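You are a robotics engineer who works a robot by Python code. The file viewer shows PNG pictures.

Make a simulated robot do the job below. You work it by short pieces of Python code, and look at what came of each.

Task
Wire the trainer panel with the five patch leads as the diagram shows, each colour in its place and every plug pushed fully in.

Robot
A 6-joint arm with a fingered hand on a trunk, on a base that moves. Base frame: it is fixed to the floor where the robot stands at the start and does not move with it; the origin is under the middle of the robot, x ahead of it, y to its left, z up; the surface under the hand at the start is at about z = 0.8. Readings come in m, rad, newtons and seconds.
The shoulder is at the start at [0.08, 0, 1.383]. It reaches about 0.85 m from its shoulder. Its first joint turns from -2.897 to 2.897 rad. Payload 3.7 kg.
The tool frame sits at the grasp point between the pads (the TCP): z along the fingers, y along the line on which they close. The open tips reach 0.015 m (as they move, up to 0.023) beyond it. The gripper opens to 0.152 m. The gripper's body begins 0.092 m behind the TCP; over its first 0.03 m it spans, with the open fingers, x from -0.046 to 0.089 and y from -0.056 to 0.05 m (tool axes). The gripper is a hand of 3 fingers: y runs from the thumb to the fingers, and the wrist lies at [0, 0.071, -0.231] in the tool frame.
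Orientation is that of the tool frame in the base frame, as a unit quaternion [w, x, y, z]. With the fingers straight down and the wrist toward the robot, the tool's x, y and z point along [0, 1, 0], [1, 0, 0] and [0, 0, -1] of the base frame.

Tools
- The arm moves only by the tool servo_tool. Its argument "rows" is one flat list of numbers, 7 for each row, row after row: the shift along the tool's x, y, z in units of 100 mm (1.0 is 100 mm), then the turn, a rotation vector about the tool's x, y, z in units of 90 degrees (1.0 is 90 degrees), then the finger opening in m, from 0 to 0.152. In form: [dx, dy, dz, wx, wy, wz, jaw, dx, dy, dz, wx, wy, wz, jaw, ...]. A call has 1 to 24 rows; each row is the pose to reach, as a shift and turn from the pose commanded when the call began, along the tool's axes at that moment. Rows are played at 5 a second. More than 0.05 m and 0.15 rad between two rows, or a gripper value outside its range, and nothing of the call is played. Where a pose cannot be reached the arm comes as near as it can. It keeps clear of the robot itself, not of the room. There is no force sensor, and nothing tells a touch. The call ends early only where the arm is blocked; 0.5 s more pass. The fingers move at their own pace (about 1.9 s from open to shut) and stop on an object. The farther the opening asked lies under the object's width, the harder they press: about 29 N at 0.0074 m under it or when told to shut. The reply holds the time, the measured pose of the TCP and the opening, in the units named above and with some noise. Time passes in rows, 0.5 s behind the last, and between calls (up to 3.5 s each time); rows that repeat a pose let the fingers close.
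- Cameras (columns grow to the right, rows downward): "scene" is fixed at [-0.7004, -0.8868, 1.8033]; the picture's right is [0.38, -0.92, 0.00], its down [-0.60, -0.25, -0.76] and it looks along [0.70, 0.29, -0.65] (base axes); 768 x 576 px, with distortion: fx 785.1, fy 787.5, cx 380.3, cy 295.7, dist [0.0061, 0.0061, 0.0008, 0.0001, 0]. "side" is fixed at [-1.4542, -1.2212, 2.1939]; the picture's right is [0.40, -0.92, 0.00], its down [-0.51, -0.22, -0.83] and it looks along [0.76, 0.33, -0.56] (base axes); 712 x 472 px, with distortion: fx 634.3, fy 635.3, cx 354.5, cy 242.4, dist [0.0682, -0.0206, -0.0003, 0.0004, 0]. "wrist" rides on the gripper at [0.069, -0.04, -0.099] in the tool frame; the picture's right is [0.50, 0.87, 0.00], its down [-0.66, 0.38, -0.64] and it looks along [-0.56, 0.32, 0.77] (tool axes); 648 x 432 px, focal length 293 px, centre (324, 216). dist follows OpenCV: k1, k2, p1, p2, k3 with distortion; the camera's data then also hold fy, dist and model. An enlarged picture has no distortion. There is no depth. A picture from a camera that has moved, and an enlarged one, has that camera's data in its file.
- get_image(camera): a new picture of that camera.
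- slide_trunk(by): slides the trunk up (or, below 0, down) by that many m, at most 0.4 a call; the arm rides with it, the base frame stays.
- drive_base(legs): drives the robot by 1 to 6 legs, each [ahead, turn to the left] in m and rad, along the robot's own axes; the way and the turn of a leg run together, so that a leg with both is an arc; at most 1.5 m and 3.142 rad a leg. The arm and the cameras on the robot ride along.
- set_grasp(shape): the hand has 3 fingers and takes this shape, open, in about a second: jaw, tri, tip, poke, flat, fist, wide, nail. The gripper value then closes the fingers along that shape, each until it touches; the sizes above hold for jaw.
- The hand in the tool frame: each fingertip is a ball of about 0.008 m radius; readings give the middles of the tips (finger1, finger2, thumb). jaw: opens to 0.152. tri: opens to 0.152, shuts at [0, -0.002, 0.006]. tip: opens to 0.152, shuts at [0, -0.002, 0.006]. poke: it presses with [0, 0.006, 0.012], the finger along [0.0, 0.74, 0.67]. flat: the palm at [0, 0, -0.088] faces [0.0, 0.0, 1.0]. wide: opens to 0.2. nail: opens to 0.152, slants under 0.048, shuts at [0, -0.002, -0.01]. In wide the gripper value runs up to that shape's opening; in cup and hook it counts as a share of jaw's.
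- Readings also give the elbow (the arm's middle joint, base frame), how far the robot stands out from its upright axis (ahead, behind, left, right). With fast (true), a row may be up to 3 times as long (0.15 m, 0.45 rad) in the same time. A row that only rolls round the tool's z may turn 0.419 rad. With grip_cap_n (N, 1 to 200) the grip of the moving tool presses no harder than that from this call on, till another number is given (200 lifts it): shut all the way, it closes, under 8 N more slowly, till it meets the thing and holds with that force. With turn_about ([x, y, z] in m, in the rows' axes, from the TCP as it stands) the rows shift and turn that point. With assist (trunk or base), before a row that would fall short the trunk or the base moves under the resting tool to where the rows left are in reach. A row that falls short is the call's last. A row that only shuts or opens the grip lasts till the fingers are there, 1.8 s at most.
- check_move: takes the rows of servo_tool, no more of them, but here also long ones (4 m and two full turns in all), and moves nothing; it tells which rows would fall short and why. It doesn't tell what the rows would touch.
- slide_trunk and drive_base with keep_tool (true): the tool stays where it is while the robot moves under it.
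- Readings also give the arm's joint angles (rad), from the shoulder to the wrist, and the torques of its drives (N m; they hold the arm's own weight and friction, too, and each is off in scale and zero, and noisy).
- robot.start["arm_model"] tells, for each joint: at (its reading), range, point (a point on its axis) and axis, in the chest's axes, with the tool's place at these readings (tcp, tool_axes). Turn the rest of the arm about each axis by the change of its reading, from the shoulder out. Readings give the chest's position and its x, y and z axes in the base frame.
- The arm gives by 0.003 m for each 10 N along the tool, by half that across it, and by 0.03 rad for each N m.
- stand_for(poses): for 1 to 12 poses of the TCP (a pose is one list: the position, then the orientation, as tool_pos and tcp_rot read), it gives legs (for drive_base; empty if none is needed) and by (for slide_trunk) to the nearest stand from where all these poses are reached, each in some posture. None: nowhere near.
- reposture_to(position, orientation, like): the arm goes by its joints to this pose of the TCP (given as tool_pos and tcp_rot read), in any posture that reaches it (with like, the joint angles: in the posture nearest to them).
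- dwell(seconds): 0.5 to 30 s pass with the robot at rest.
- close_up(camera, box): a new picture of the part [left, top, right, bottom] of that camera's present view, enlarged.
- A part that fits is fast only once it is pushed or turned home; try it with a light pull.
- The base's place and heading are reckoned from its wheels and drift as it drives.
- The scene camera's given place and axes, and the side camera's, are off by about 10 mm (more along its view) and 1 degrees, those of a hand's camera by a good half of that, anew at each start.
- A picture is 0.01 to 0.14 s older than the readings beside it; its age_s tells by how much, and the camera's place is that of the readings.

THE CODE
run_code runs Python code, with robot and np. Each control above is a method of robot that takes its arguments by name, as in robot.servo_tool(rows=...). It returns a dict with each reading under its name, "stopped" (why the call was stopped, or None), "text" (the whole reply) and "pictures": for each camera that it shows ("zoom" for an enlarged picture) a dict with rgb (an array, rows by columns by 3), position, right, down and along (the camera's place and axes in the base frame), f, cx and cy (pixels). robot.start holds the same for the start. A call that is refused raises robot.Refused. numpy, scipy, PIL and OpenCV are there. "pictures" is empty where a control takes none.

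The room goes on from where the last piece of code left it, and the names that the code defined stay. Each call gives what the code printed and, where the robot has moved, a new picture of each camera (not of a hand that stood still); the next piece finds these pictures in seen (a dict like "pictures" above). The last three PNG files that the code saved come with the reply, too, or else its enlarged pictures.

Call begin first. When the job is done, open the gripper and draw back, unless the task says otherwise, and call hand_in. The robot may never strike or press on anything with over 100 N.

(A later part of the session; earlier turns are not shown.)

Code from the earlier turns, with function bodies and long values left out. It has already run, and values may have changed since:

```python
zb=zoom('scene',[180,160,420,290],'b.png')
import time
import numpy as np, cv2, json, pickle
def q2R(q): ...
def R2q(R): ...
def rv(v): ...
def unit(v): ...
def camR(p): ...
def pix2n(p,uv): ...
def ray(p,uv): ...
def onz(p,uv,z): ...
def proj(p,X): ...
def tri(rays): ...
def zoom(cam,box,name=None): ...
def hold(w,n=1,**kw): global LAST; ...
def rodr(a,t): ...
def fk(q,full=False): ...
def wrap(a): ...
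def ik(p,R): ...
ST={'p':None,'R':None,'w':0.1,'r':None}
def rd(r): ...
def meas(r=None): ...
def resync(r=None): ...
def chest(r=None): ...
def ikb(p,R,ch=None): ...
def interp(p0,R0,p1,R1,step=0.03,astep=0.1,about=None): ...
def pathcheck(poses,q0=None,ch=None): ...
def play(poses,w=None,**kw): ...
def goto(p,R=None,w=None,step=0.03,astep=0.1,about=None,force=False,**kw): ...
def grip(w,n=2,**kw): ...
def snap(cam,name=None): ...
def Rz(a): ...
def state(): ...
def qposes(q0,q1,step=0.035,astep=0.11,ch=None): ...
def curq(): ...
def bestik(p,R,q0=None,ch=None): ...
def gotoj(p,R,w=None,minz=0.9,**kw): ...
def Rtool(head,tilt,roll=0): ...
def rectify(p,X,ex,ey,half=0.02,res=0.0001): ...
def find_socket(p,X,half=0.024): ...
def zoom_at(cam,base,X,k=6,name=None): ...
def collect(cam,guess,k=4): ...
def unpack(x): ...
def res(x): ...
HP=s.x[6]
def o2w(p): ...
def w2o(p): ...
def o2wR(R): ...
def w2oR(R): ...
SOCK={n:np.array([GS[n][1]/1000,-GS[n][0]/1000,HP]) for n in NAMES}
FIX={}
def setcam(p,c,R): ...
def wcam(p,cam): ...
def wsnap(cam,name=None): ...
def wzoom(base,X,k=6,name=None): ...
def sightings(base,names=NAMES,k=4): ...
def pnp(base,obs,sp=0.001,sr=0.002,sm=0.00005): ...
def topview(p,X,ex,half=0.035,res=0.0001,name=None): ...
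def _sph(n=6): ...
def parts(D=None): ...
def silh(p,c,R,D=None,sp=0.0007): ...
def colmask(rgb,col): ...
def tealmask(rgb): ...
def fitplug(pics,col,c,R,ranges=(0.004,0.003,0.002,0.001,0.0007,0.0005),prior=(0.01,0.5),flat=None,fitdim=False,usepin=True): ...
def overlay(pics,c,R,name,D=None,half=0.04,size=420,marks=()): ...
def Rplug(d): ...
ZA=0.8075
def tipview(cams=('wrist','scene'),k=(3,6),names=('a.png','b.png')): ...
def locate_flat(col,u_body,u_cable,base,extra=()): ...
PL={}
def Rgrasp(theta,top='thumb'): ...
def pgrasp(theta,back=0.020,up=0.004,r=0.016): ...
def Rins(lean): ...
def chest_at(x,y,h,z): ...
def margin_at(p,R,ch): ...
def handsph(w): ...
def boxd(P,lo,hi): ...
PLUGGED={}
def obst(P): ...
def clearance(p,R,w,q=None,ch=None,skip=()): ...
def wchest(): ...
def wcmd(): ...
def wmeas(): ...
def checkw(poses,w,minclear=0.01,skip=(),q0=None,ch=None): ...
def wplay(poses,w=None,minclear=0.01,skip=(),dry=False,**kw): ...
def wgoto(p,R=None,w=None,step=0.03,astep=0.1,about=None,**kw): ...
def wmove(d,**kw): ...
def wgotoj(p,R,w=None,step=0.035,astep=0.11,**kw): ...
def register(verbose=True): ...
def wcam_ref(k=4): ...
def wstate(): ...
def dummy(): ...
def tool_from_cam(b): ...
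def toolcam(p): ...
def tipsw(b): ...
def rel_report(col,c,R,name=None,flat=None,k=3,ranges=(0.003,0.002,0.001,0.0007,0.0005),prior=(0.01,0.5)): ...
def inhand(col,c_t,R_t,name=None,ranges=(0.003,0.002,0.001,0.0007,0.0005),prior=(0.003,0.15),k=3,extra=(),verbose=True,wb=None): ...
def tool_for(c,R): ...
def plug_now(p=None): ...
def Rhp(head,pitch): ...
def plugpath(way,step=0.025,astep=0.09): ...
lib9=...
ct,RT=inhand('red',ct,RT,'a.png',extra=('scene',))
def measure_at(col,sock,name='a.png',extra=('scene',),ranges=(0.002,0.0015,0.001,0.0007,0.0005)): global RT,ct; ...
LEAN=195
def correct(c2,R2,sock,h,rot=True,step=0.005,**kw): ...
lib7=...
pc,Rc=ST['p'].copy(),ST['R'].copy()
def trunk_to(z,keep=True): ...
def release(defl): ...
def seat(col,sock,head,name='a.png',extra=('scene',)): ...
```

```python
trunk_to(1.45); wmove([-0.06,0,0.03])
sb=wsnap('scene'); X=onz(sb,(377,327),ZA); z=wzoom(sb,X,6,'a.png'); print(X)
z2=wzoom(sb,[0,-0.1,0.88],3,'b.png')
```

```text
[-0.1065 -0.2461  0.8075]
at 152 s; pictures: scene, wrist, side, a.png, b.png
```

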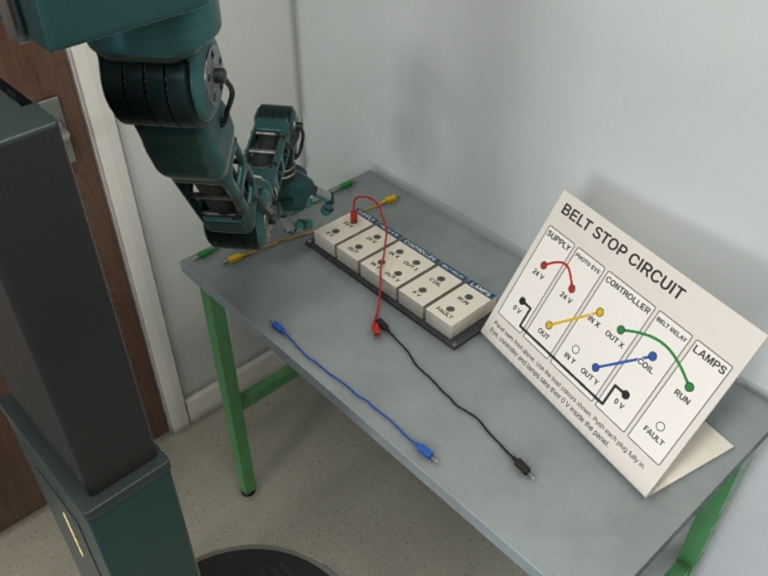

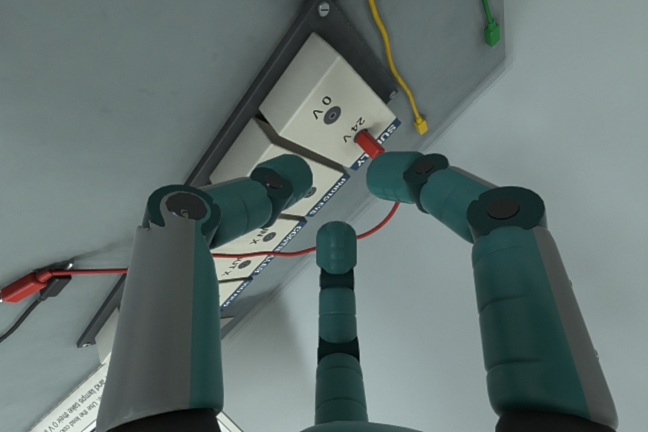

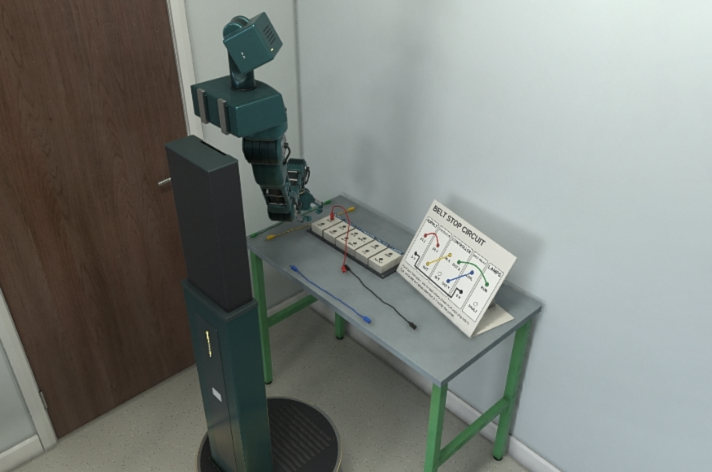

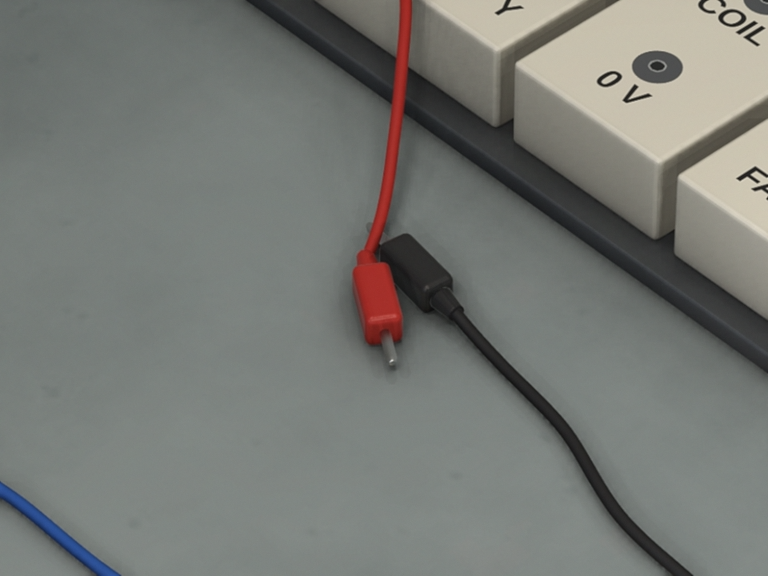

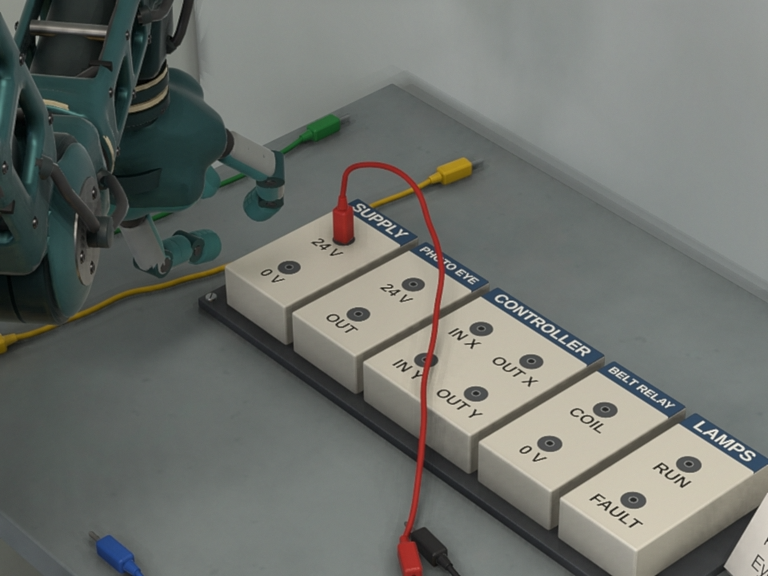

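```python
lib11=r'''
def head_of(R): return float(np.degrees(np.arctan2(R[1,0],R[0,0])))
def reach_table(c,R,stands=None,tops=('thumb','f1'),ths=(45,),zs=np.arange(1.15,1.48,0.02)):
    c0,C0=wchest(); stands=stands or [(c0[0],c0[1],head_of(C0))]
    for st in stands:
        out=[]
        for top in tops:
            for th in ths:
                pg=c+R@pgrasp(th,0.0205,0.003); Rg=R@Rgrasp(th,top); best=(-9,0,None)
                for z in zs:
                    ch=chest_at(*st,z); m,q=margin_at(pg,Rg,ch)
                    if q is None: continue
                    m=min(m,margin_at(pg-Rg[:,2]*0.035+[0,0,0.015],Rg,ch)[0])
                    cl=clearance(pg,Rg,0.02,q,ch,skip=('tip','dip'))[0]
                    if cl[0]>0.003 and m>best[0]: best=(m,z,cl)
                out.append('%s%d %.2f@%.2f %s'%(top,th,*best))
        print(np.round(st,2),' | '.join(out))
def look_flat(col,c,R,name=None,ranges=(0.003,0.002,0.001,0.0007,0.0005),flat=ZA,verbose=True,k=3):
    wb=wsnap('wrist'); z=wzoom(wb,c-R[:,0]*0.008,k)
    c2,R2,info=fitplug([z],col,c,R,flat=flat,ranges=ranges,prior=(0.006,0.3)); T=tipsw(wb); pt,Rt=tool_from_cam(wb)
    if verbose: print('plug',c2,'head %.1f'%head_of(R2),'up',np.round(R2[:,2],3),info,'tips',[np.round(R2.T@(t-c2)*1000,1).tolist() for t in T])
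    if name: overlay([z],c2,R2,name,marks=T,size=450)
    return c2,R2,pt,Rt
GR=dict(th=45,top='thumb',back=0.0205)
def gpose(c,R,up,r=0.016):
    R=Rhp(head_of(R),0); return c+R@pgrasp(GR['th'],GR['back'],up,r),R@Rgrasp(GR['th'],GR['top'])
def prepose(c,R,back=0.03,up=0.0):
    p,Rg=gpose(c,R,0.003); return p-Rg[:,2]*back+[0,0,up],Rg
def descend(col,c,R,name='a.png',flat=ZA):
    """from the pre-pose to the tips resting beside the plug"""
    sk=('tip','dip')
    c,R,pt,Rt=look_flat(col,c,R,ranges=(0.005,0.004,0.003,0.002,0.001,0.0007,0.0005),flat=flat); off=pt-wcmd()[0]
    p,Rg=gpose(c,R,0.014); wgoto(p-off,Rg,w=0.026,step=0.01,skip=sk,minclear=0.002)
    c,R,pt,Rt=look_flat(col,c,R,flat=flat); off=pt-wcmd()[0]
    p,Rg=gpose(c,R,0.0055); wgoto(p-off,Rg,step=0.004,skip=sk,minclear=0.0)
    c,R,pt,Rt=look_flat(col,c,R,name,flat=flat)
    return c,R,pt,Rt
def pinch(col,c,R,pt,Rt,name='b.png',cap=6):
    global ct,RT
    sk=('tip','dip','mid'); off=pt-wcmd()[0]; TOPF[0]={'thumb':'th'}.get(GR['top'],GR['top'])
    p,Rg=gpose(c,R,0.0045); wgoto(p-off,Rg,w=0.019,step=0.004,skip=sk,minclear=-0.002,grip_cap_n=3)
    p,Rg=gpose(c,R,0.0015); wgoto(p-off,Rg,step=0.0015,skip=sk,minclear=-0.003)
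    c,R,pt,Rt=look_flat(col,c,R)
    ct,RT=Rt.T@(c-pt),Rt.T@R
    grip(0.0,5,grip_cap_n=cap)
    wmove([0,0,0.015],step=0.004,skip=('table',),minclear=-0.003)
    ct,RT=inhand(col,ct,RT,name,prior=(0.0015,0.12))
'''
open('lib11.py','w').write(lib11); exec(lib11)
c,R,info=fitplug([z],'red',onz(z,(385,335),ZA),Rplug(onz(z,(393,362),ZA)-onz(z,(366,255),ZA)),flat=ZA); overlay([z],c,R,'a.png'); PL['red2']=(c,R); print(c,head_of(R),info)
c0,C0=wchest()
reach_table(c,R,[(c0[0],c0[1],1),(-0.555,-0.25,0),(-0.555,-0.15,0),(-0.555,-0.05,0)],ths=(45,38))
c,R,info,pics=locate_flat('black',(522,466),(510,455),sb); PL['blk2']=(c,R); print(c,head_of(R),info)
reach_table(c,R); reach_table(np.array([-0.14,-0.82,ZA]),Rhp(-90,0))
```

```text
[-0.1191 -0.2604  0.8075] -122.39677727726078 {'n': [115], 'med': 0.39}
[-0.55 -0.33  1.  ] thumb45 -9.00@0.00 None | thumb38 -9.00@0.00 None | f145 -9.00@0.00 None | f138 -9.00@0.00 None
[-0.56 -0.25  0.  ] thumb45 -9.00@0.00 None | thumb38 -9.00@0.00 None | f145 -9.00@0.00 None | f138 -9.00@0.00 None
[-0.56 -0.15  0.  ] thumb45 -9.00@0.00 None | thumb38 -9.00@0.00 None | f145 -9.00@0.00 None | f138 -9.00@0.00 None
[-0.56 -0.05  0.  ] thumb45 -9.00@0.00 None | thumb38 -9.00@0.00 None | f145 -9.00@0.00 None | f138 -9.00@0.00 None
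[-0.1549 -0.6473  0.8075] -98.45399947141061 {'n': [144], 'med': 0.39}
[-0.55 -0.33  0.99] thumb45 0.47@1.37 (0.0109, 'f2mid', 'table') | f145 0.86@1.39 (0.0109, 'thmid', 'table')
[-0.55 -0.33  0.99] thumb45 1.01@1.27 (0.0109, 'f2mid', 'table') | f145 0.86@1.35 (0.0109, 'thmid', 'table')
at 152 s; pictures: a.png
```

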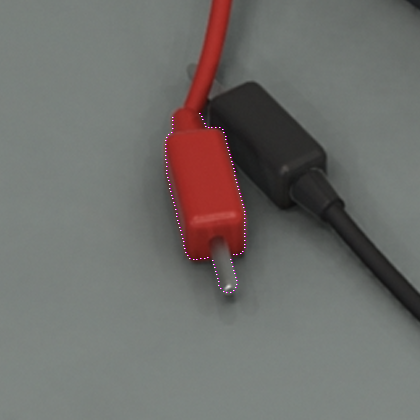

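```python
c,R=PL['red2']
for top in('thumb','f1'):
    pg=c+R@pgrasp(45,0.0205,0.003); Rg=R@Rgrasp(45,top); print(top,clearance(pg,Rg,0.02,skip=('tip','dip'))[:3])
    for st in [(-0.555,-0.333,1),(-0.555,-0.15,0),(-0.555,-0.0,0)]:
        print('  ',st,[round(margin_at(pg,Rg,chest_at(*st,z))[0],2) for z in (1.15,1.25,1.35,1.45)])
for x,y,h in [(-0.15,-0.24,-122),(-0.13,-0.25,-100),(-0.13,-0.25,-80),(-0.17,-0.2,-135),(-0.2,-0.1,-160),(-0.15,0.05,150),(-0.13,0.08,120),(-0.13,-0.05,120)]:
    print(x,y,h); reach_table(np.array([x,y,ZA]),Rhp(h,0),[(-0.555,-0.333,1),(-0.555,-0.15,0),(-0.555,0,0)],zs=np.arange(1.15,1.48,0.04))
dummy()
```

```text
thumb [(-0.0028, 'f2prox', 'panel'), (0.0107, 'f1mid', 'table'), (0.0338, 'wrist', 'plug_sup24')]
   (-0.555, -0.333, 1) [np.float64(-0.63), -9, -9, -9]
   (-0.555, -0.15, 0) [np.float64(-0.3), np.float64(-0.28), -9, -9]
   (-0.555, -0.0, 0) [np.float64(-0.0), np.float64(0.02), -9, -9]
f1 [(-0.0028, 'thprox', 'panel'), (0.0107, 'f2mid', 'table'), (0.1444, 'neck', 'plug_sup24')]
   (-0.555, -0.333, 1) [np.float64(-0.05), np.float64(0.01), np.float64(0.26), -9]
   (-0.555, -0.15, 0) [np.float64(0.07), np.float64(0.09), np.float64(-0.13), np.float64(0.2)]
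   (-0.555, -0.0, 0) [np.float64(0.24), np.float64(0.38), np.float64(0.19), np.float64(0.17)]
-0.15 -0.24 -122
[-0.56 -0.33  1.  ] thumb45 -0.70@1.19 (0.0109, 'f2mid', 'table') | f145 0.35@1.39 (0.0109, 'thmid', 'table')
[-0.56 -0.15  0.  ] thumb45 -0.34@1.15 (0.0109, 'f2mid', 'table') | f145 0.16@1.47 (0.0109, 'thmid', 'table')
[-0.56  0.    0.  ] thumb45 -0.05@1.15 (0.0058, 'forearm', 'table') | f145 0.35@1.27 (0.0109, 'thmid', 'table')
-0.13 -0.25 -100
[-0.56 -0.33  1.  ] thumb45 -0.41@1.27 (0.0109, 'f2mid', 'table') | f145 0.14@1.43 (0.0109, 'thmid', 'table')
[-0.56 -0.15  0.  ] thumb45 -0.07@1.15 (0.0054, 'forearm', 'table') | f145 0.34@1.27 (0.0109, 'thmid', 'table')
[-0.56  0.    0.  ] thumb45 0.27@1.35 (0.0109, 'f2mid', 'table') | f145 0.64@1.31 (0.0109, 'thmid', 'table')
-0.13 -0.25 -80
[-0.56 -0.33  1.  ] thumb45 -0.17@1.35 (0.0109, 'f2mid', 'table') | f145 0.21@1.27 (0.0109, 'thmid', 'table')
[-0.56 -0.15  0.  ] thumb45 0.17@1.39 (0.0109, 'f2mid', 'table') | f145 0.54@1.35 (0.0109, 'thmid', 'table')
[-0.56  0.    0.  ] thumb45 0.61@1.39 (0.0109, 'f2mid', 'table') | f145 1.02@1.47 (0.0109, 'thmid', 'table')
-0.17 -0.2 -135
[-0.56 -0.33  1.  ] thumb45 -0.89@1.15 (0.0109, 'f2mid', 'table') | f145 0.24@1.35 (0.0109, 'thmid', 'table')
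[-0.56 -0.15  0.  ] thumb45 -0.56@1.15 (0.0109, 'f2mid', 'table') | f145 0.28@1.43 (0.0109, 'thmid', 'table')
[-0.56  0.    0.  ] thumb45 -0.26@1.31 (0.0109, 'f2mid', 'table') | f145 0.16@1.23 (0.0109, 'thmid', 'table')
-0.2 -0.1 -160
[-0.56 -0.33  1.  ] thumb45 -9.00@0.00 None | f145 -0.05@1.27 (0.0109, 'thmid', 'table')
[-0.56 -0.15  0.  ] thumb45 -0.96@1.23 (0.006, 'wrist', 'plug_sup24') | f145 0.19@1.39 (0.0109, 'thmid', 'table')
[-0.56  0.    0.  ] thumb45 -0.68@1.27 (0.006, 'wrist', 'plug_sup24') | f145 0.37@1.43 (0.0109, 'thmid', 'table')
-0.15 0.05 150
[-0.56 -0.33  1.  ] thumb45 -9.00@0.00 None | f145 -9.00@0.00 None
[-0.56 -0.15  0.  ] thumb45 -0.48@1.19 (0.0109, 'f2mid', 'table') | f145 -0.11@1.31 (0.0109, 'thmid', 'table')
[-0.56  0.    0.  ] thumb45 -0.74@1.19 (0.0109, 'f2mid', 'table') | f145 0.01@1.35 (0.0109, 'thmid', 'table')
-0.13 0.08 120
[-0.56 -0.33  1.  ] thumb45 0.29@1.23 (0.0087, 'f1prox', 'panel') | f145 -0.34@1.19 (0.0087, 'f2prox', 'panel')
[-0.56 -0.15  0.  ] thumb45 -0.05@1.31 (0.0087, 'f1prox', 'panel') | f145 -0.15@1.35 (0.0087, 'f2prox', 'panel')
[-0.56  0.    0.  ] thumb45 -0.34@1.15 (0.0087, 'f1prox', 'panel') | f145 -0.20@1.35 (0.0087, 'f2prox', 'panel')
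-0.13 -0.05 120
[-0.56 -0.33  1.  ] thumb45 0.06@1.31 (0.0087, 'f1prox', 'panel') | f145 -0.25@1.31 (0.0087, 'f2prox', 'panel')
[-0.56 -0.15  0.  ] thumb45 -0.28@1.31 (0.0087, 'f1prox', 'panel') | f145 -0.21@1.35 (0.0087, 'f2prox', 'panel')
[-0.56  0.    0.  ] thumb45 -0.55@1.23 (0.0087, 'f1prox', 'panel') | f145 0.01@1.35 (0.0087, 'f2prox', 'panel')
at 152 s; pictures: z.png
```

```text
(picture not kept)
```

```python
GR.update(top='f1',th=45)
c,R=PL['blk2']; p,Rg=prepose(c,R)
print(wgoto([-0.12,-0.03,0.98],Rtool(20,50),dry=True))
wgoto([-0.12,-0.03,0.98],Rtool(20,50))
print(wgotoj(p+[0,0,0.12],Rg,dry=True))
print(wgotoj(p+[0,0,0.12],Rg,w=0.03,minclear=0.04))
trunk_to(1.39)
print(wgoto(p,Rg,step=0.02))
c,R,pt,Rt=look_flat('black',c,R,'a.png',ranges=(0.005,0.004,0.003,0.002,0.001,0.0007,0.0005))
```

```text
{'ok': True, 'margin': 0.21, 'slack': 0.114, 'jump': 0.19, 'clear': (0.0975, 'thtip', 'panel'), 'q': array([-0.8176,  0.158 ,  0.    ,  1.7861, -0.0829, -1.7888,  0.4617])}
{'ok': True, 'margin': 0.24, 'slack': 0.168, 'jump': 0.07, 'clear': (0.0931, 'f1tip', 'card'), 'q': array([ 0.4472,  0.0479,  0.    ,  1.7978, -0.1604, -1.1703,  2.1046])}
{'ok': True, 'margin': 0.24, 'slack': 0.168, 'jump': 0.07, 'clear': (0.0931, 'f1tip', 'card'), 'q': array([ 0.4472,  0.0479,  0.    ,  1.7978, -0.1604, -1.1703,  2.1046])}
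{'ok': True, 'margin': 0.64, 'slack': 0.129, 'jump': 0.08, 'clear': (0.0174, 'thtip', 'table'), 'q': array([ 0.4459,  0.0414,  0.    ,  1.5794, -0.1827, -0.9488,  2.1501])}
plug [-0.1392 -0.6344  0.8264] head -108.6 up [-0.088 -0.264  0.96 ] {'n': [73], 'med': 0.2} tips [[-8.7, -13.0, 26.0], [-21.7, -36.6, -3.4], [-29.4, 3.1, -4.8]]
at 163 s; pictures: scene, wrist, side, a.png
```

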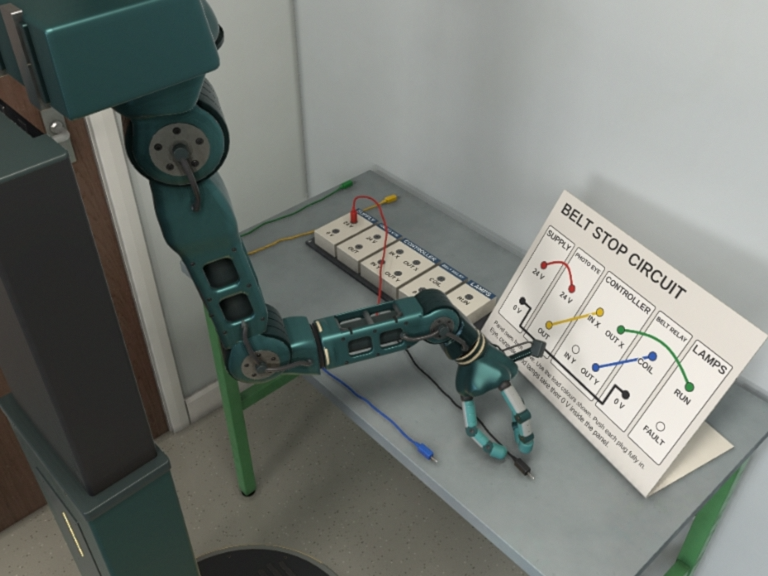

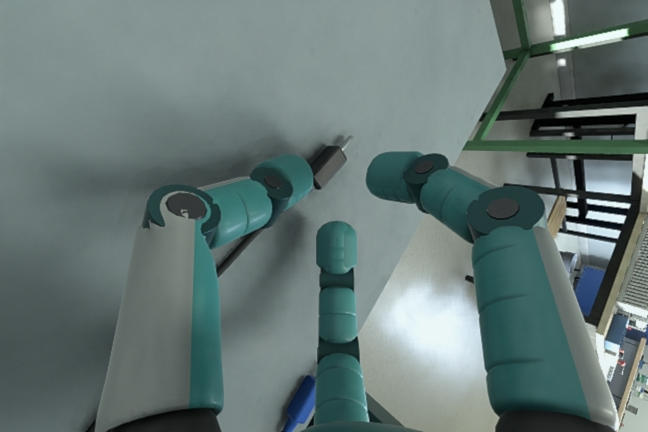

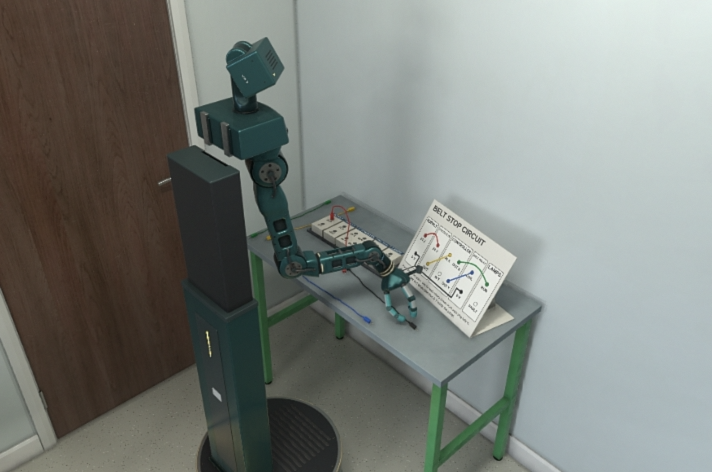

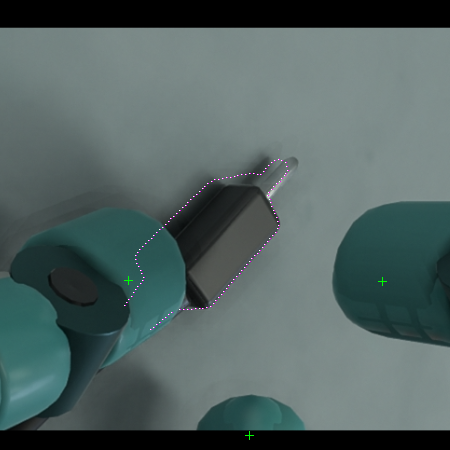

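```python
lib7=lib7.replace("    else: m=np.minimum((105-s/3)/55,(0.13-(g-r)/s)/0.06)\n","    else: return -np.log(s/3+6)*1.3\n")
lib7=lib7.replace("out.append(((proj(p,cn+X@Rn.T)-u)*nn).sum(1)/(0.00012*sc+0.5))","e=((proj(p,cn+X@Rn.T)-u)*nn).sum(1)/(0.00012*sc+0.5); out.append(np.sign(e)*np.sqrt(2*(np.sqrt(1+e*e)-1) if rg>0.0015 else np.log1p(e*e)))")
lib7=lib7.replace("loss='soft_l1' if rg>0.0015 else 'cauchy',","")
lib7=lib7.replace("v=sm(cm); g=v[:-4]-v[4:]","v=sm(cm); g=v[:-4]-v[4:]\n                    if col=='black': g=np.minimum(g,0.6)+0.2*g")
lib7=lib7.replace("(0.0001 if p['f']>3000 else 0.002)","(0.0001 if pics[0]['f']>3000 and len(pics)==1 else 0.0004)")
exec(lib7); open('lib7.py','w').write(lib7)
c,R=PL['blk2']
c,R,pt,Rt=look_flat('black',c,R,'a.png',ranges=(0.005,0.004,0.003,0.002,0.001,0.0007,0.0005))
```

```text
plug [-0.1533 -0.6459  0.8073] head -98.1 up [ 0. -0.  1.] {'n': [84], 'med': 0.15} tips [[-16.9, -0.3, 46.5], [-41.4, -19.7, 22.0], [-41.9, 20.7, 22.7]]
at 163 s; pictures: a.png
```

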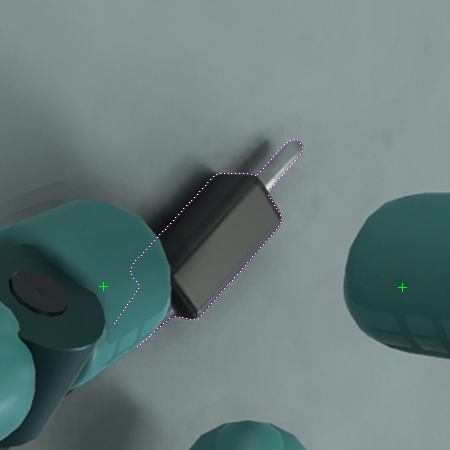

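```python
c,R,pt,Rt=descend('black',c,R)
tp=[R.T@(pt+Rt@np.array(t)-c) for t in ST['r']['fingertips']]
if abs(tp[1][1]+tp[2][1])<0.003:
    pinch('black',c,R,pt,Rt); wstate()
```

```text
plug [-0.1533 -0.646   0.8072] head -98.1 up [ 0. -0.  1.] {'n': [83], 'med': 0.18} tips [[-16.9, -0.2, 46.6], [-41.5, -19.6, 22.0], [-41.9, 20.8, 22.8]]
plug [-0.1539 -0.6454  0.8074] head -105.6 up [0.    0.001 1.   ] {'n': [64], 'med': 0.87} tips [[-1.9, 1.8, 34.2], [-21.6, -18.2, 11.4], [-26.1, 16.6, 12.6]]
plug [-0.1539 -0.6454  0.8077] head -108.1 up [ 0. -0.  1.] {'n': [77], 'med': 0.86} tips [[-1.1, 1.3, 26.9], [-22.4, -17.0, 4.0], [-23.9, 18.1, 5.2]]
plug [-0.1525 -0.6466  0.8071] head -105.2 up [-0.    -0.002  1.   ] {'n': [71], 'med': 0.79} tips [[-6.0, -1.6, 19.3], [-20.6, -15.1, 2.9], [-18.8, 11.2, 3.8]]
in hand c [ 3.2  0.9 22.2] ax [0.4701 0.3853 0.794 ] tilt from z 37.4 tip [ 9.9  6.4 33.5] {'n': [53], 'med': 0.52} w 0.0155
  tips in plug frame mm [[-8.9, -1.6, 17.5], [-18.3, -16.4, 2.2], [-20.1, 9.8, 1.0]]
t 169.6 p [-0.1496 -0.6302  0.8326] w 0.0155 tips [[0.0101, 0.006, 0.0044], [-0.0131, 0.0083, 0.0052], [-0.0001, -0.0146, 0.0063]] q [0.459, 0.134, 0.0, 1.431, -0.305, -0.932, 2.351] chest z 1.3908
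at 170 s; pictures: scene, wrist, side, a.png, b.png
```

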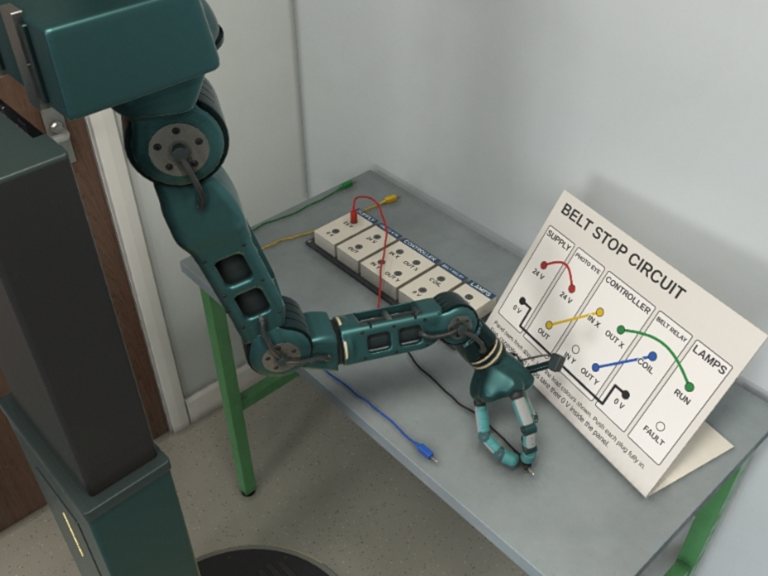

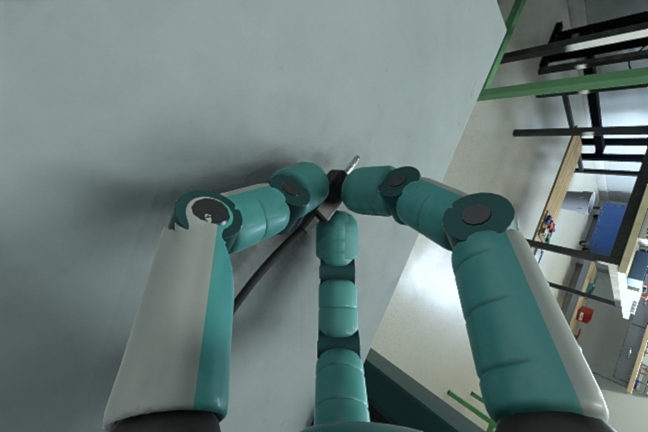

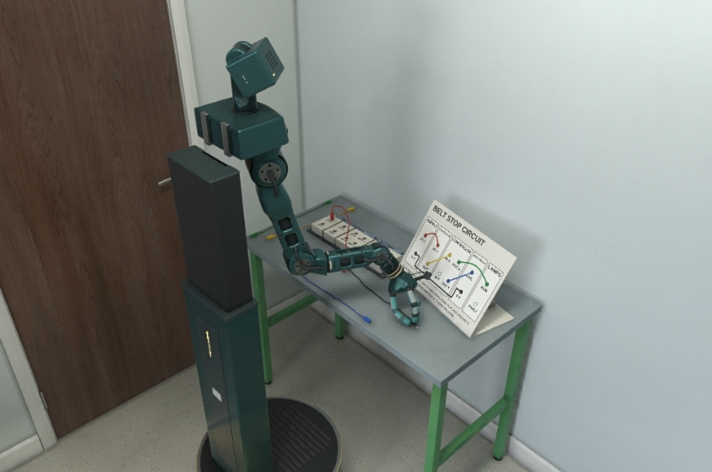

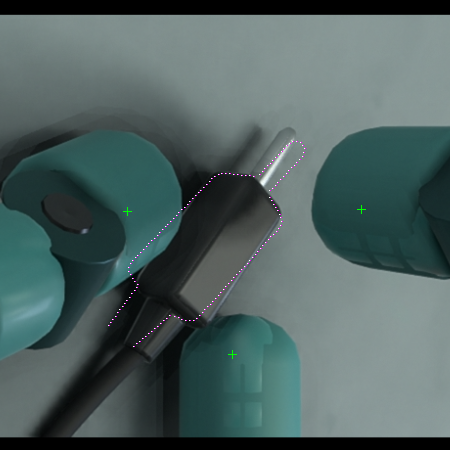

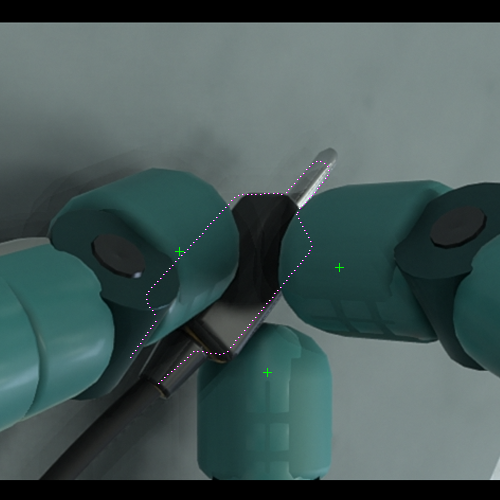

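```python
lib7=lib7.replace("    if fitdim: info['D']=D","    info['in']=int((np.abs(s.fun[:len(M)])<0.8).sum())\n    if fitdim: info['D']=D")
lib7=lib7.replace("if len(M)<10: print('few edges'); break","if len(M)<10: return c,R,{'n':[0],'med':9,'in':0}")
lib7=lib7.replace("def fitplug(pics,col,c,R,","def fitplug1(pics,col,c,R,")
lib7+=r'''
def fitplug(pics,col,c,R,ranges=(0.004,0.003,0.002,0.001,0.0007,0.0005),prior=(0.01,0.5),flat=None,starts=None,spread=(0.0015,0.1),**kw):
    best=fitplug1(pics,col,c,R,ranges,prior,flat,**kw)
    n=starts if starts is not None else (10 if col=='black' or best[2]['med']>0.45 else 0)
    g=np.random.default_rng(1)
    for i in range(n):
        dc=g.normal(size=3)*spread[0]*(i>0); dr=g.normal(size=3)*spread[1]*(i>0)
        if flat is not None: dc[2]=0; dr[:2]=0
        R1=R@rv(dr); c1=np.array(c)+dc+(R1-R)@[0.012,0,0]
        f=fitplug1(pics,col,c1,R1,(0.0015,0.001,0.001,0.0007,0.0005),prior,flat,**kw)
        if f[2]['in']>best[2]['in']: best=f
    return best
'''
exec(lib7); open('lib7.py','w').write(lib7)
t0=time.time(); ct,RT=inhand('black',ct,RT,'a.png',prior=(0.003,0.2),extra=('scene',)); print(time.time()-t0)
ct,RT=inhand('black',ct,RT,'b.png',prior=(0.003,0.2))
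```

```text
in hand c [ 4.   2.9 23.1] ax [0.5446 0.4453 0.7107] tilt from z 44.7 tip [11.8  9.2 33.3] {'n': [50, 52], 'med': 0.61, 'in': 63} w 0.0155
  tips in plug frame mm [[-8.6, 7.8, 16.3], [-19.6, -12.0, 10.6], [-22.0, 10.9, -2.3]]
16.511122941970825
in hand c [ 3.1  2.2 24.1] ax [0.6732 0.2807 0.6841] tilt from z 46.8 tip [12.8  6.2 33.9] {'n': [63], 'med': 0.24, 'in': 52} w 0.0155
  tips in plug frame mm [[-7.7, 12.2, 15.6], [-22.1, -5.7, 11.6], [-19.0, 15.0, -4.3]]
at 170 s; pictures: a.png, b.png
```

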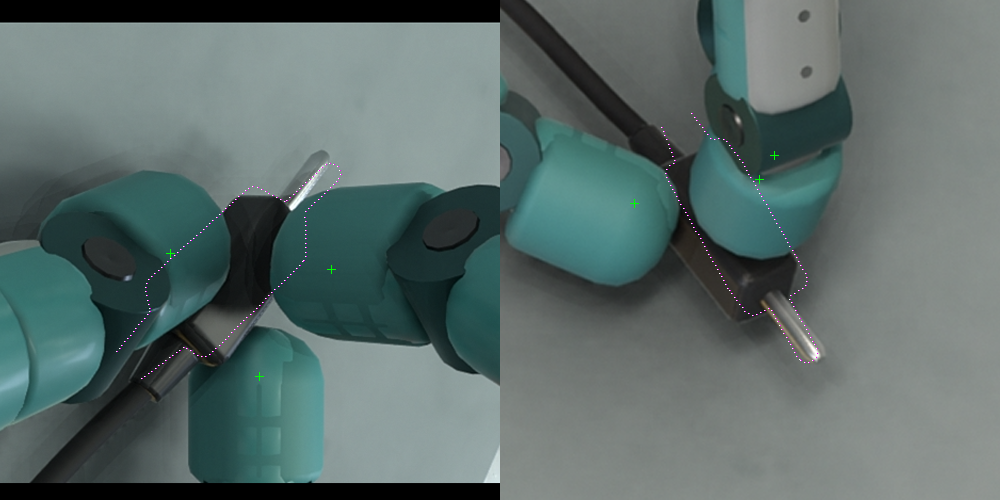

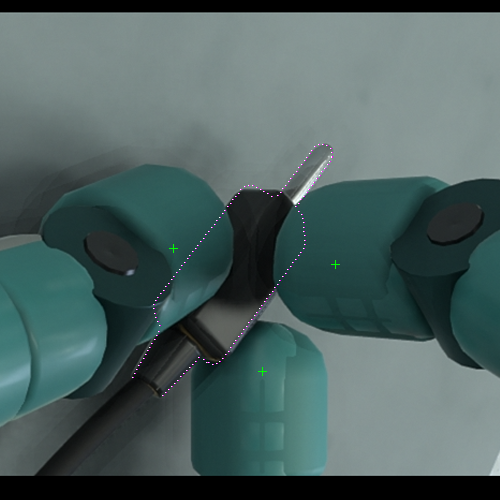

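```python
def setdown(dz,w=0.028):
    wmove([0,0,-dz],step=0.005,skip=('table',),minclear=-0.003)
    p0,R0=wcmd(); up=np.array([0,0,1.])
    wplay([(p0+up*a,R0) for a in (0.001,0.003,0.005,0.015,0.03,0.045)],[0.018,0.022,w,w,w,w],skip=('table',),minclear=-0.003)
print(wmove([-0.005,-0.18,0.0],step=0.015,skip=('table',)))
setdown(0.0135); wstate(); dummy()
```

```text
{'ok': True, 'margin': 0.69, 'slack': 0.029, 'jump': 0.08, 'clear': (0.0407, 'thpip', 'card'), 'q': array([ 0.841 ,  0.5013,  0.    ,  0.8643, -0.0067, -0.6723,  1.8725])}
t 175.1 p [-0.1561 -0.808   0.8648] w 0.0283 tips [[0.0187, 0.0107, 0.0057], [-0.0192, 0.0107, 0.0058], [0.0, -0.0225, 0.006]] q [0.838, 0.473, 0.0, 1.038, -0.007, -0.819, 1.871] chest z 1.3904
at 175 s; pictures: scene, wrist, side, z.png
```

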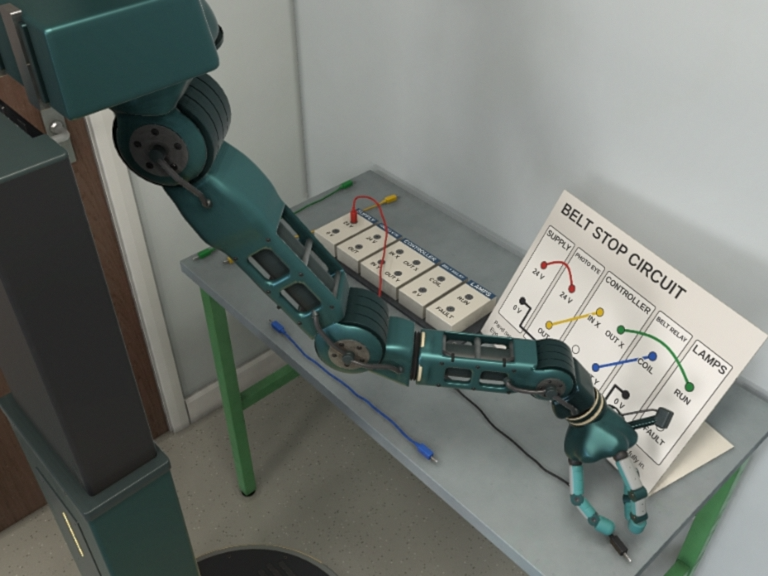

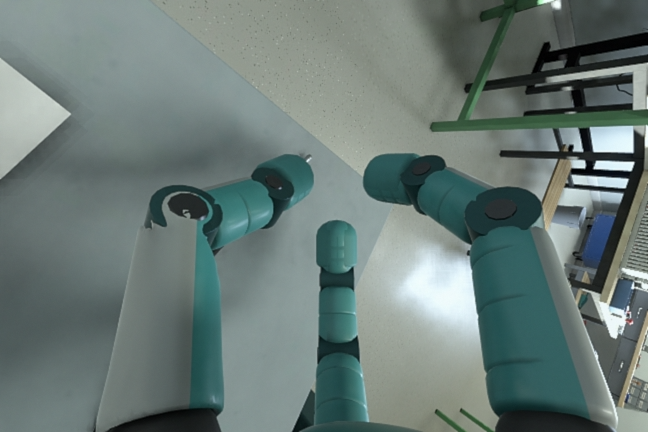

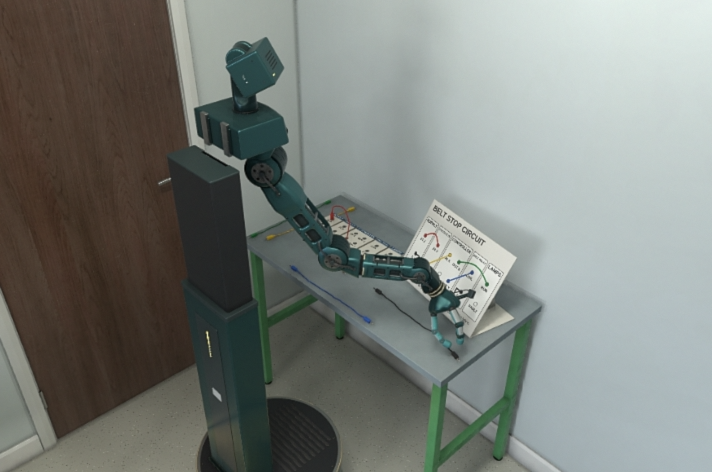

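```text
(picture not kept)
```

```python
wmove([0,0.03,0.08]); trunk_to(1.43)
print(wgotoj([-0.17,-0.34,0.97],Rtool(0,25,100),w=0.10,minclear=0.04))
wb=wcam_ref(); print(wb.get('pnp')); sb=wsnap('scene'); c,R=PL['red2']
pics=[wzoom(wb,c,5),wzoom(sb,c)]
c,R,info=fitplug(pics[:1],'red',c,R); print(c,R,head_of(R),info); overlay(pics,c,R,'a.png')
```

```text
{'ok': True, 'margin': 0.28, 'slack': 0.101, 'jump': 0.07, 'clear': (0.0633, 'thtip', 'card'), 'q': array([ 0.3926, -0.2163,  0.    ,  2.2643,  0.8534, -1.7235,  1.4928])}
None
[-0.1192 -0.2628  0.8103] [[-0.5302  0.8479  0.0024]
 [-0.8463 -0.5294  0.0599]
 [ 0.0521  0.0297  0.9982]] -122.068952269762 {'n': [177], 'med': 0.09, 'in': 166}
at 181 s; pictures: scene, wrist, side, a.png
```

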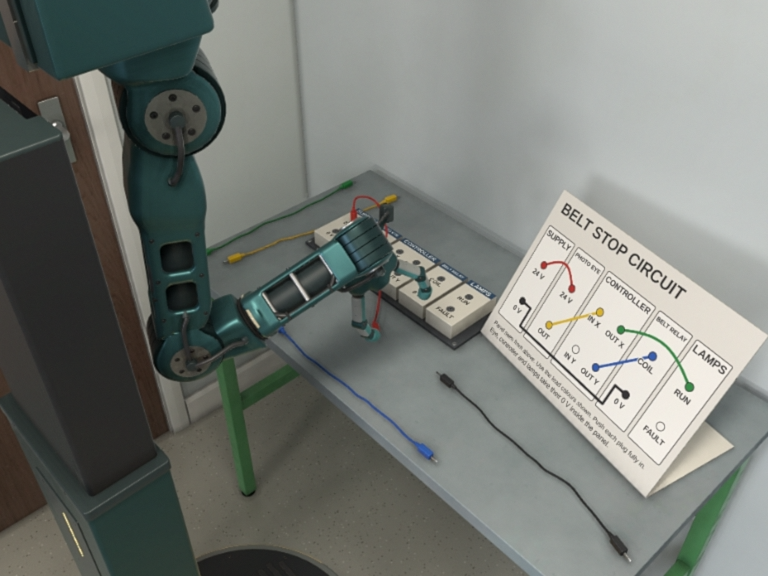

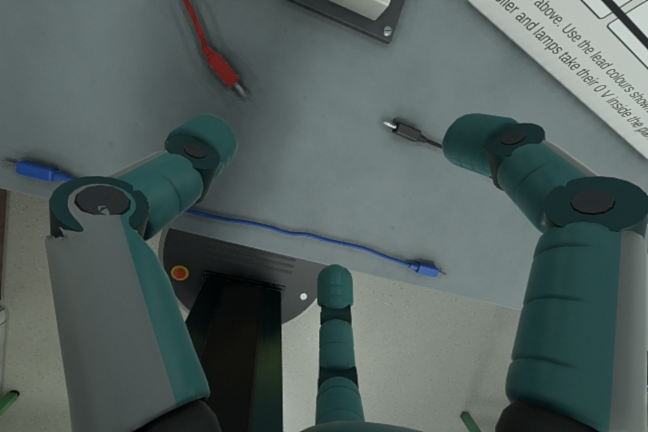

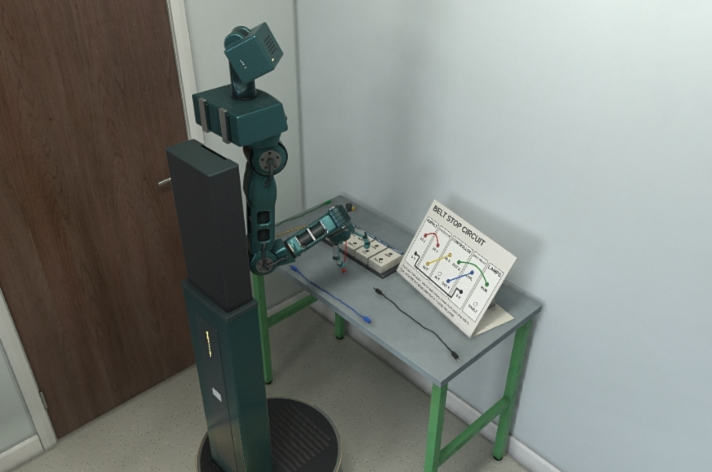

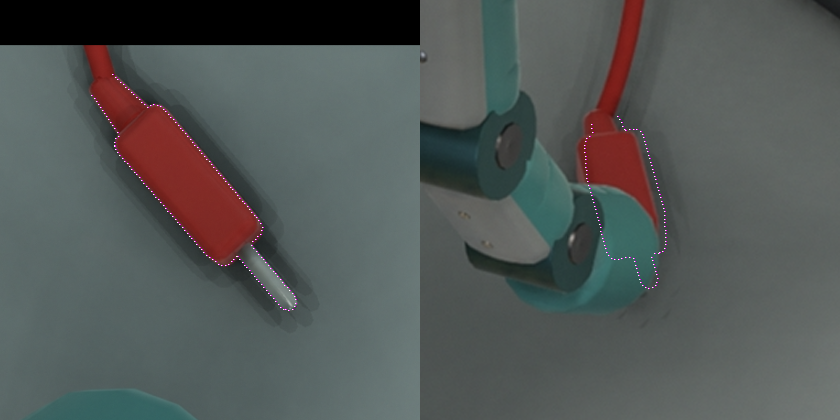

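```python
for u in [(549,460),(466,403),(360,333),(87,137)]: print(onz(setcam(zb if False else robot.close_up(camera='scene',box=[295,190,510,360])['pictures']['zoom'],*FIX['scene']),u,HP))
lib9=lib9.replace("[-0.277,-0.95,0.7]","[-0.277,-0.88,0.7]"); exec(lib9)
def los(X,p,R,w,q,ch=None,cam='scene'):
    S=handsph(w); P=[p+R@s[0] for s in S]; rad=[s[1] for s in S]; nm=[s[2] for s in S]
    c,C=ch or wchest(); pts=fk(q,True)[2]@C.T+c
    for t in np.linspace(0,1,6): P+=[pts[3]+(pts[5]-pts[3])*t,pts[1]+(pts[3]-pts[1])*t]; rad+=[0.05,0.06]; nm+=['fore','upper']
    P+=[c+[0,0,0.1],c+[-0.1,0,-0.1],c+[-0.1,0,-0.3]]; rad+=[0.17,0.12,0.12]; nm+=['chest']*3
    d=unit(FIX[cam][0]-X); V=np.array(P)-X; t=np.maximum(V@d,0); dist=np.linalg.norm(V-t[:,None]*d,axis=1)-np.array(rad)
    i=np.argmin([x if 'tip' not in n else 9 for x,n in zip(dist,nm)]); return round(float(dist[i]),3),nm[i]
def ins_table(sock,top,th=43,leans=range(120,300,15),st=None,zs=np.arange(1.2,1.48,0.03)):
    c0,C0=wchest(); st=st or (c0[0],c0[1],head_of(C0)); old=TOPF[0]; TOPF[0]={'thumb':'th'}.get(top,top)
    for L in leans:
        R=Rhp(L,90); c=SOCK[sock]+[0,0,0.008]; pg=c+R@pgrasp(th,0.0205,0.003); Rg=R@Rgrasp(th,top); best=(-9,0,None)
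        for z in zs:
            ch=chest_at(*st,z); m,q=margin_at(pg-[0,0,0.015],Rg,ch); m=min(m,margin_at(pg+[0,0,0.05],Rg,ch)[0])
            if m>best[0]: best=(m,z,q)
        if best[2] is None: print(L,'none'); continue
        ch=chest_at(*st,best[1])
        print(L,'%.2f@%.2f'%best[:2],np.round(best[2],1),[a for a in clearance(pg-[0,0,0.008],Rg,0.0,best[2],ch,skip=('tip','dip'))[:2]],'los',los(SOCK[sock]+[0,0,0.004],pg+[0,0,0.008],Rg,0.0,best[2],ch))
    TOPF[0]=old
c=np.array([-0.119,-0.261,ZA]); R=Rhp(-122,0); PL['red2']=(c,R)
for th in (45,42,39):
    for dy in (0,5):
        Rr=Rhp(-122+dy,0); pg=c+R@[-0.02,0,0]+Rr@pgrasp(th,0,0.003); Rg=Rr@Rgrasp(th,'f1'); c0,C0=wchest()
        print(th,dy,clearance(pg,Rg,0.02,skip=('tip','dip'))[:2],[round(margin_at(pg,Rg,(np.r_[c0[:2],z],C0))[0],2) for z in (1.27,1.31,1.35,1.39)])
ins_table('eye24','f1'); dummy()
```

```text
[-0.032  -0.3627  0.8437]
[-0.0323 -0.3007  0.8437]
[-0.0344 -0.2188  0.8437]
[-0.0302  0.0305  0.8437]
45 0 [(-0.0025, 'thprox', 'panel'), (0.0109, 'thmid', 'table')] [np.float64(0.05), np.float64(0.14), np.float64(0.25), np.float64(0.23)]
45 5 [(-0.0001, 'thprox', 'panel'), (0.0109, 'thmid', 'table')] [np.float64(-0.02), np.float64(0.07), np.float64(0.18), np.float64(0.31)]
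42 0 [(0.0001, 'thpip', 'panel'), (0.0125, 'thmid', 'table')] [np.float64(0.04), np.float64(0.14), np.float64(0.24), np.float64(0.36)]
42 5 [(0.0015, 'thpip', 'panel'), (0.0125, 'thmid', 'table')] [np.float64(-0.02), np.float64(0.07), np.float64(0.16), np.float64(0.28)]
39 0 [(0.0008, 'thpip', 'panel'), (0.0142, 'thmid', 'table')] [np.float64(0.04), np.float64(0.13), np.float64(0.22), np.float64(0.33)]
39 5 [(0.0021, 'thpip', 'panel'), (0.0142, 'thmid', 'table')] [np.float64(-0.02), np.float64(0.06), np.float64(0.15), np.float64(0.26)]
120 none
135 none
150 -0.01@1.20 [-0.8  1.   0.   0.6 -1.2 -1.9 -0.7] [(-0.0025, 'f1pip', 'panel'), (0.0176, 'f2pip', 'plug_sup24')] los (0.013, 'thdip')
165 0.26@1.29 [-0.8  0.7  0.   0.7 -1.3 -1.7 -0.7] [(-0.0025, 'f1pip', 'panel'), (0.0194, 'f2mid', 'plug_sup24')] los (0.013, 'thdip')
180 0.53@1.32 [-0.8  0.5  0.   1.  -1.3 -1.4 -0.8] [(-0.0025, 'f1pip', 'panel'), (0.0246, 'f2mid', 'plug_sup24')] los (0.016, 'thdip')
195 0.85@1.35 [-0.7  0.3  0.   1.1 -1.3 -1.1 -0.9] [(-0.0025, 'f1pip', 'panel'), (0.0331, 'f2mid', 'plug_sup24')] los (0.001, 'cam')
210 1.01@1.35 [-0.6  0.2  0.   1.3 -1.2 -0.7 -1.2] [(-0.0025, 'f1pip', 'panel'), (0.0394, 'f1pip', 'table')] los (0.001, 'f1dip')
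225 1.01@1.38 [-0.4  0.2  0.   1.2 -1.  -0.3 -1.3] [(-0.0025, 'f1pip', 'panel'), (0.0394, 'f1pip', 'table')] los (-0.018, 'palm')
240 0.43@1.20 [-0.3  0.3  0.   1.8  0.2 -0.8 -2.6] [(-0.0025, 'f1pip', 'panel'), (0.0394, 'f1pip', 'table')] los (-0.034, 'wrist')
255 0.36@1.38 [-0.2  0.4  0.   0.9  1.4 -0.5  2.3] [(-0.0025, 'f1pip', 'panel'), (0.0394, 'f1pip', 'table')] los (-0.029, 'fore')
270 0.26@1.32 [-0.1  0.6  0.   0.9  1.3 -0.8  2.4] [(-0.0025, 'f1pip', 'panel'), (0.0394, 'f1pip', 'table')] los (-0.014, 'fore')
285 0.30@1.26 [-0.1  0.8  0.   0.8  1.3 -1.1  2.4] [(-0.0025, 'f1pip', 'panel'), (0.0394, 'f1pip', 'table')] los (-0.008, 'fore')
at 181 s; pictures: z.png
```

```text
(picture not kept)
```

```python
lib9=lib9.replace("[-0.036,-0.364,0.7]","[-0.033,-0.364,0.7]"); exec(lib9); open('lib9.py','w').write(lib9)
GR.update(top='f1',th=42,back=0.021)
p,Rg=prepose(c,R,0.018,0.014)
c0,C0=wchest()
for z in (1.43,1.39,1.36): print(z,[ (np.round(a[0],2),round(a[1],2)) for a in ikb(p+[0,0,0.08],Rg,(np.r_[c0[:2],z],C0))],[ (np.round(a[0],2),round(a[1],2)) for a in ikb(p,Rg,(np.r_[c0[:2],z],C0))])
print(curq())
print(wgotoj(p+[0,0,0.08],Rg,w=0.03,dry=True)); dummy()
```

```text
1.43 [(array([-0.54,  0.49,  0.  ,  1.13,  2.47,  1.61,  0.33]), np.float64(-0.65)), (array([-0.54,  0.49,  0.  ,  1.13, -0.67, -1.61, -2.81]), np.float64(0.2))] [(array([-0.54,  0.61,  0.  ,  0.6 ,  2.44,  1.28,  0.6 ]), np.float64(-0.32)), (array([-0.54,  0.61,  0.  ,  0.6 , -0.7 , -1.28, -2.54]), np.float64(0.46))]
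1.39 [(array([-0.54,  0.49,  0.  ,  1.28,  2.46,  1.73,  0.24]), np.float64(-0.77)), (array([-0.54,  0.49,  0.  ,  1.28, -0.68, -1.73, -2.9 ]), np.float64(0.1))] [(array([-0.54,  0.52,  0.  ,  0.92,  2.47,  1.47,  0.44]), np.float64(-0.51)), (array([-0.54,  0.52,  0.  ,  0.92, -0.67, -1.47, -2.7 ]), np.float64(0.3))]
1.36 [(array([-0.54,  0.5 ,  0.  ,  1.37,  2.45,  1.81,  0.17]), np.float64(-0.85)), (array([-0.54,  0.5 ,  0.  ,  1.37, -0.69, -1.81, -2.97]), np.float64(0.03))] [(array([-0.54,  0.49,  0.  ,  1.08,  2.47,  1.57,  0.36]), np.float64(-0.61)), (array([-0.54,  0.49,  0.  ,  1.08, -0.67, -1.57, -2.78]), np.float64(0.22))]
[ 0.401 -0.213  0.     2.253  0.853 -1.724  1.48 ]
{'ok': True, 'margin': 0.18, 'slack': 0.061, 'jump': 0.11, 'clear': (0.0346, 'thtip', 'panel'), 'q': array([-0.536 ,  0.4892,  0.    ,  1.1461, -0.6701, -1.6201, -2.8181])}
at 181 s; pictures: z.png
```

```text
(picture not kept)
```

```python
def lowest(poses,w=0.03):
    S=handsph(w); return min(min((p+R@s[0])[2]-s[1] for s in S) for p,R in poses)
def jposes(p,R,step=0.035,astep=0.11):
    s=bestik(np.array(p,float),R,ch=wchest())
    if s is None: raise RuntimeError('no ik')
    poses=qposes(curq(),s[0],step,astep,ch=wchest()); poses[-1]=(np.array(p,float),R); return poses
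P=jposes(p+[0,0,0.12],Rg); print(lowest(P),checkw(P,0.03))
if lowest(P)>0.925:
    wplay(P,0.03); trunk_to(1.40); print(wgoto(p,Rg,step=0.015,minclear=0.002))
    c,R,pt,Rt=look_flat('red',c,R,'a.png',ranges=(0.005,0.004,0.003,0.002,0.001,0.0007,0.0005))
else: dummy()
```

```text
0.8864264153859596 {'ok': True, 'margin': 0.09, 'slack': 0.082, 'jump': 0.11, 'clear': (0.0569, 'thtip', 'panel'), 'q': array([-0.536 ,  0.4901,  0.    ,  1.2961, -0.6804, -1.738 , -2.913 ])}
at 181 s; pictures: z.png
```

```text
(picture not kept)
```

```python
CAB={}
def addcable(n,pts):
    pts=np.array(pts,float); CAB[n]=np.vstack([np.linspace(pts[i],pts[i+1],6) for i in range(len(pts)-1)])
def cabclear(poses,w=0.03):
    S=handsph(w); best=(9,)
    for p,R in poses:
        P=np.array([p+R@s[0] for s in S]); rad=np.array([s[1] for s in S])
        for n,C in CAB.items():
            d=np.linalg.norm(P[:,None]-C[None],axis=2).min(1)-rad; i=d.argmin(); best=min(best,(round(float(d[i]),3),S[i][2],n))
    return best
addcable('red',[(0.05,0,0.88),(0.05,-0.01,0.915),(0.045,-0.05,0.915),(0.02,-0.10,0.89),(-0.03,-0.155,0.855),(-0.1,-0.23,0.81)])
print(cabclear(P))
if cabclear(P)[0]>0.02:
    wplay(P,0.03); trunk_to(1.40); print(wgoto(p,Rg,step=0.015,minclear=0.002))
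    c,R,pt,Rt=look_flat('red',c,R,'a.png',ranges=(0.005,0.004,0.003,0.002,0.001,0.0007,0.0005))
else: dummy()
```

```text
(0.054, 'thtip', 'red')
{'ok': True, 'margin': 0.07, 'slack': 0.027, 'jump': 0.1, 'clear': (0.0058, 'thpip', 'panel'), 'q': array([-0.5354,  0.5326,  0.    ,  0.8423, -0.6788, -1.4157, -2.656 ])}
plug [-0.1194 -0.2595  0.8073] head -121.8 up [ 0.001 -0.001  1.   ] {'n': [100], 'med': 0.31, 'in': 84} tips [[-9.9, 2.1, 53.5], [-35.2, -18.6, 29.9], [-34.7, 21.8, 30.7]]
at 195 s; pictures: scene, wrist, side, a.png
```

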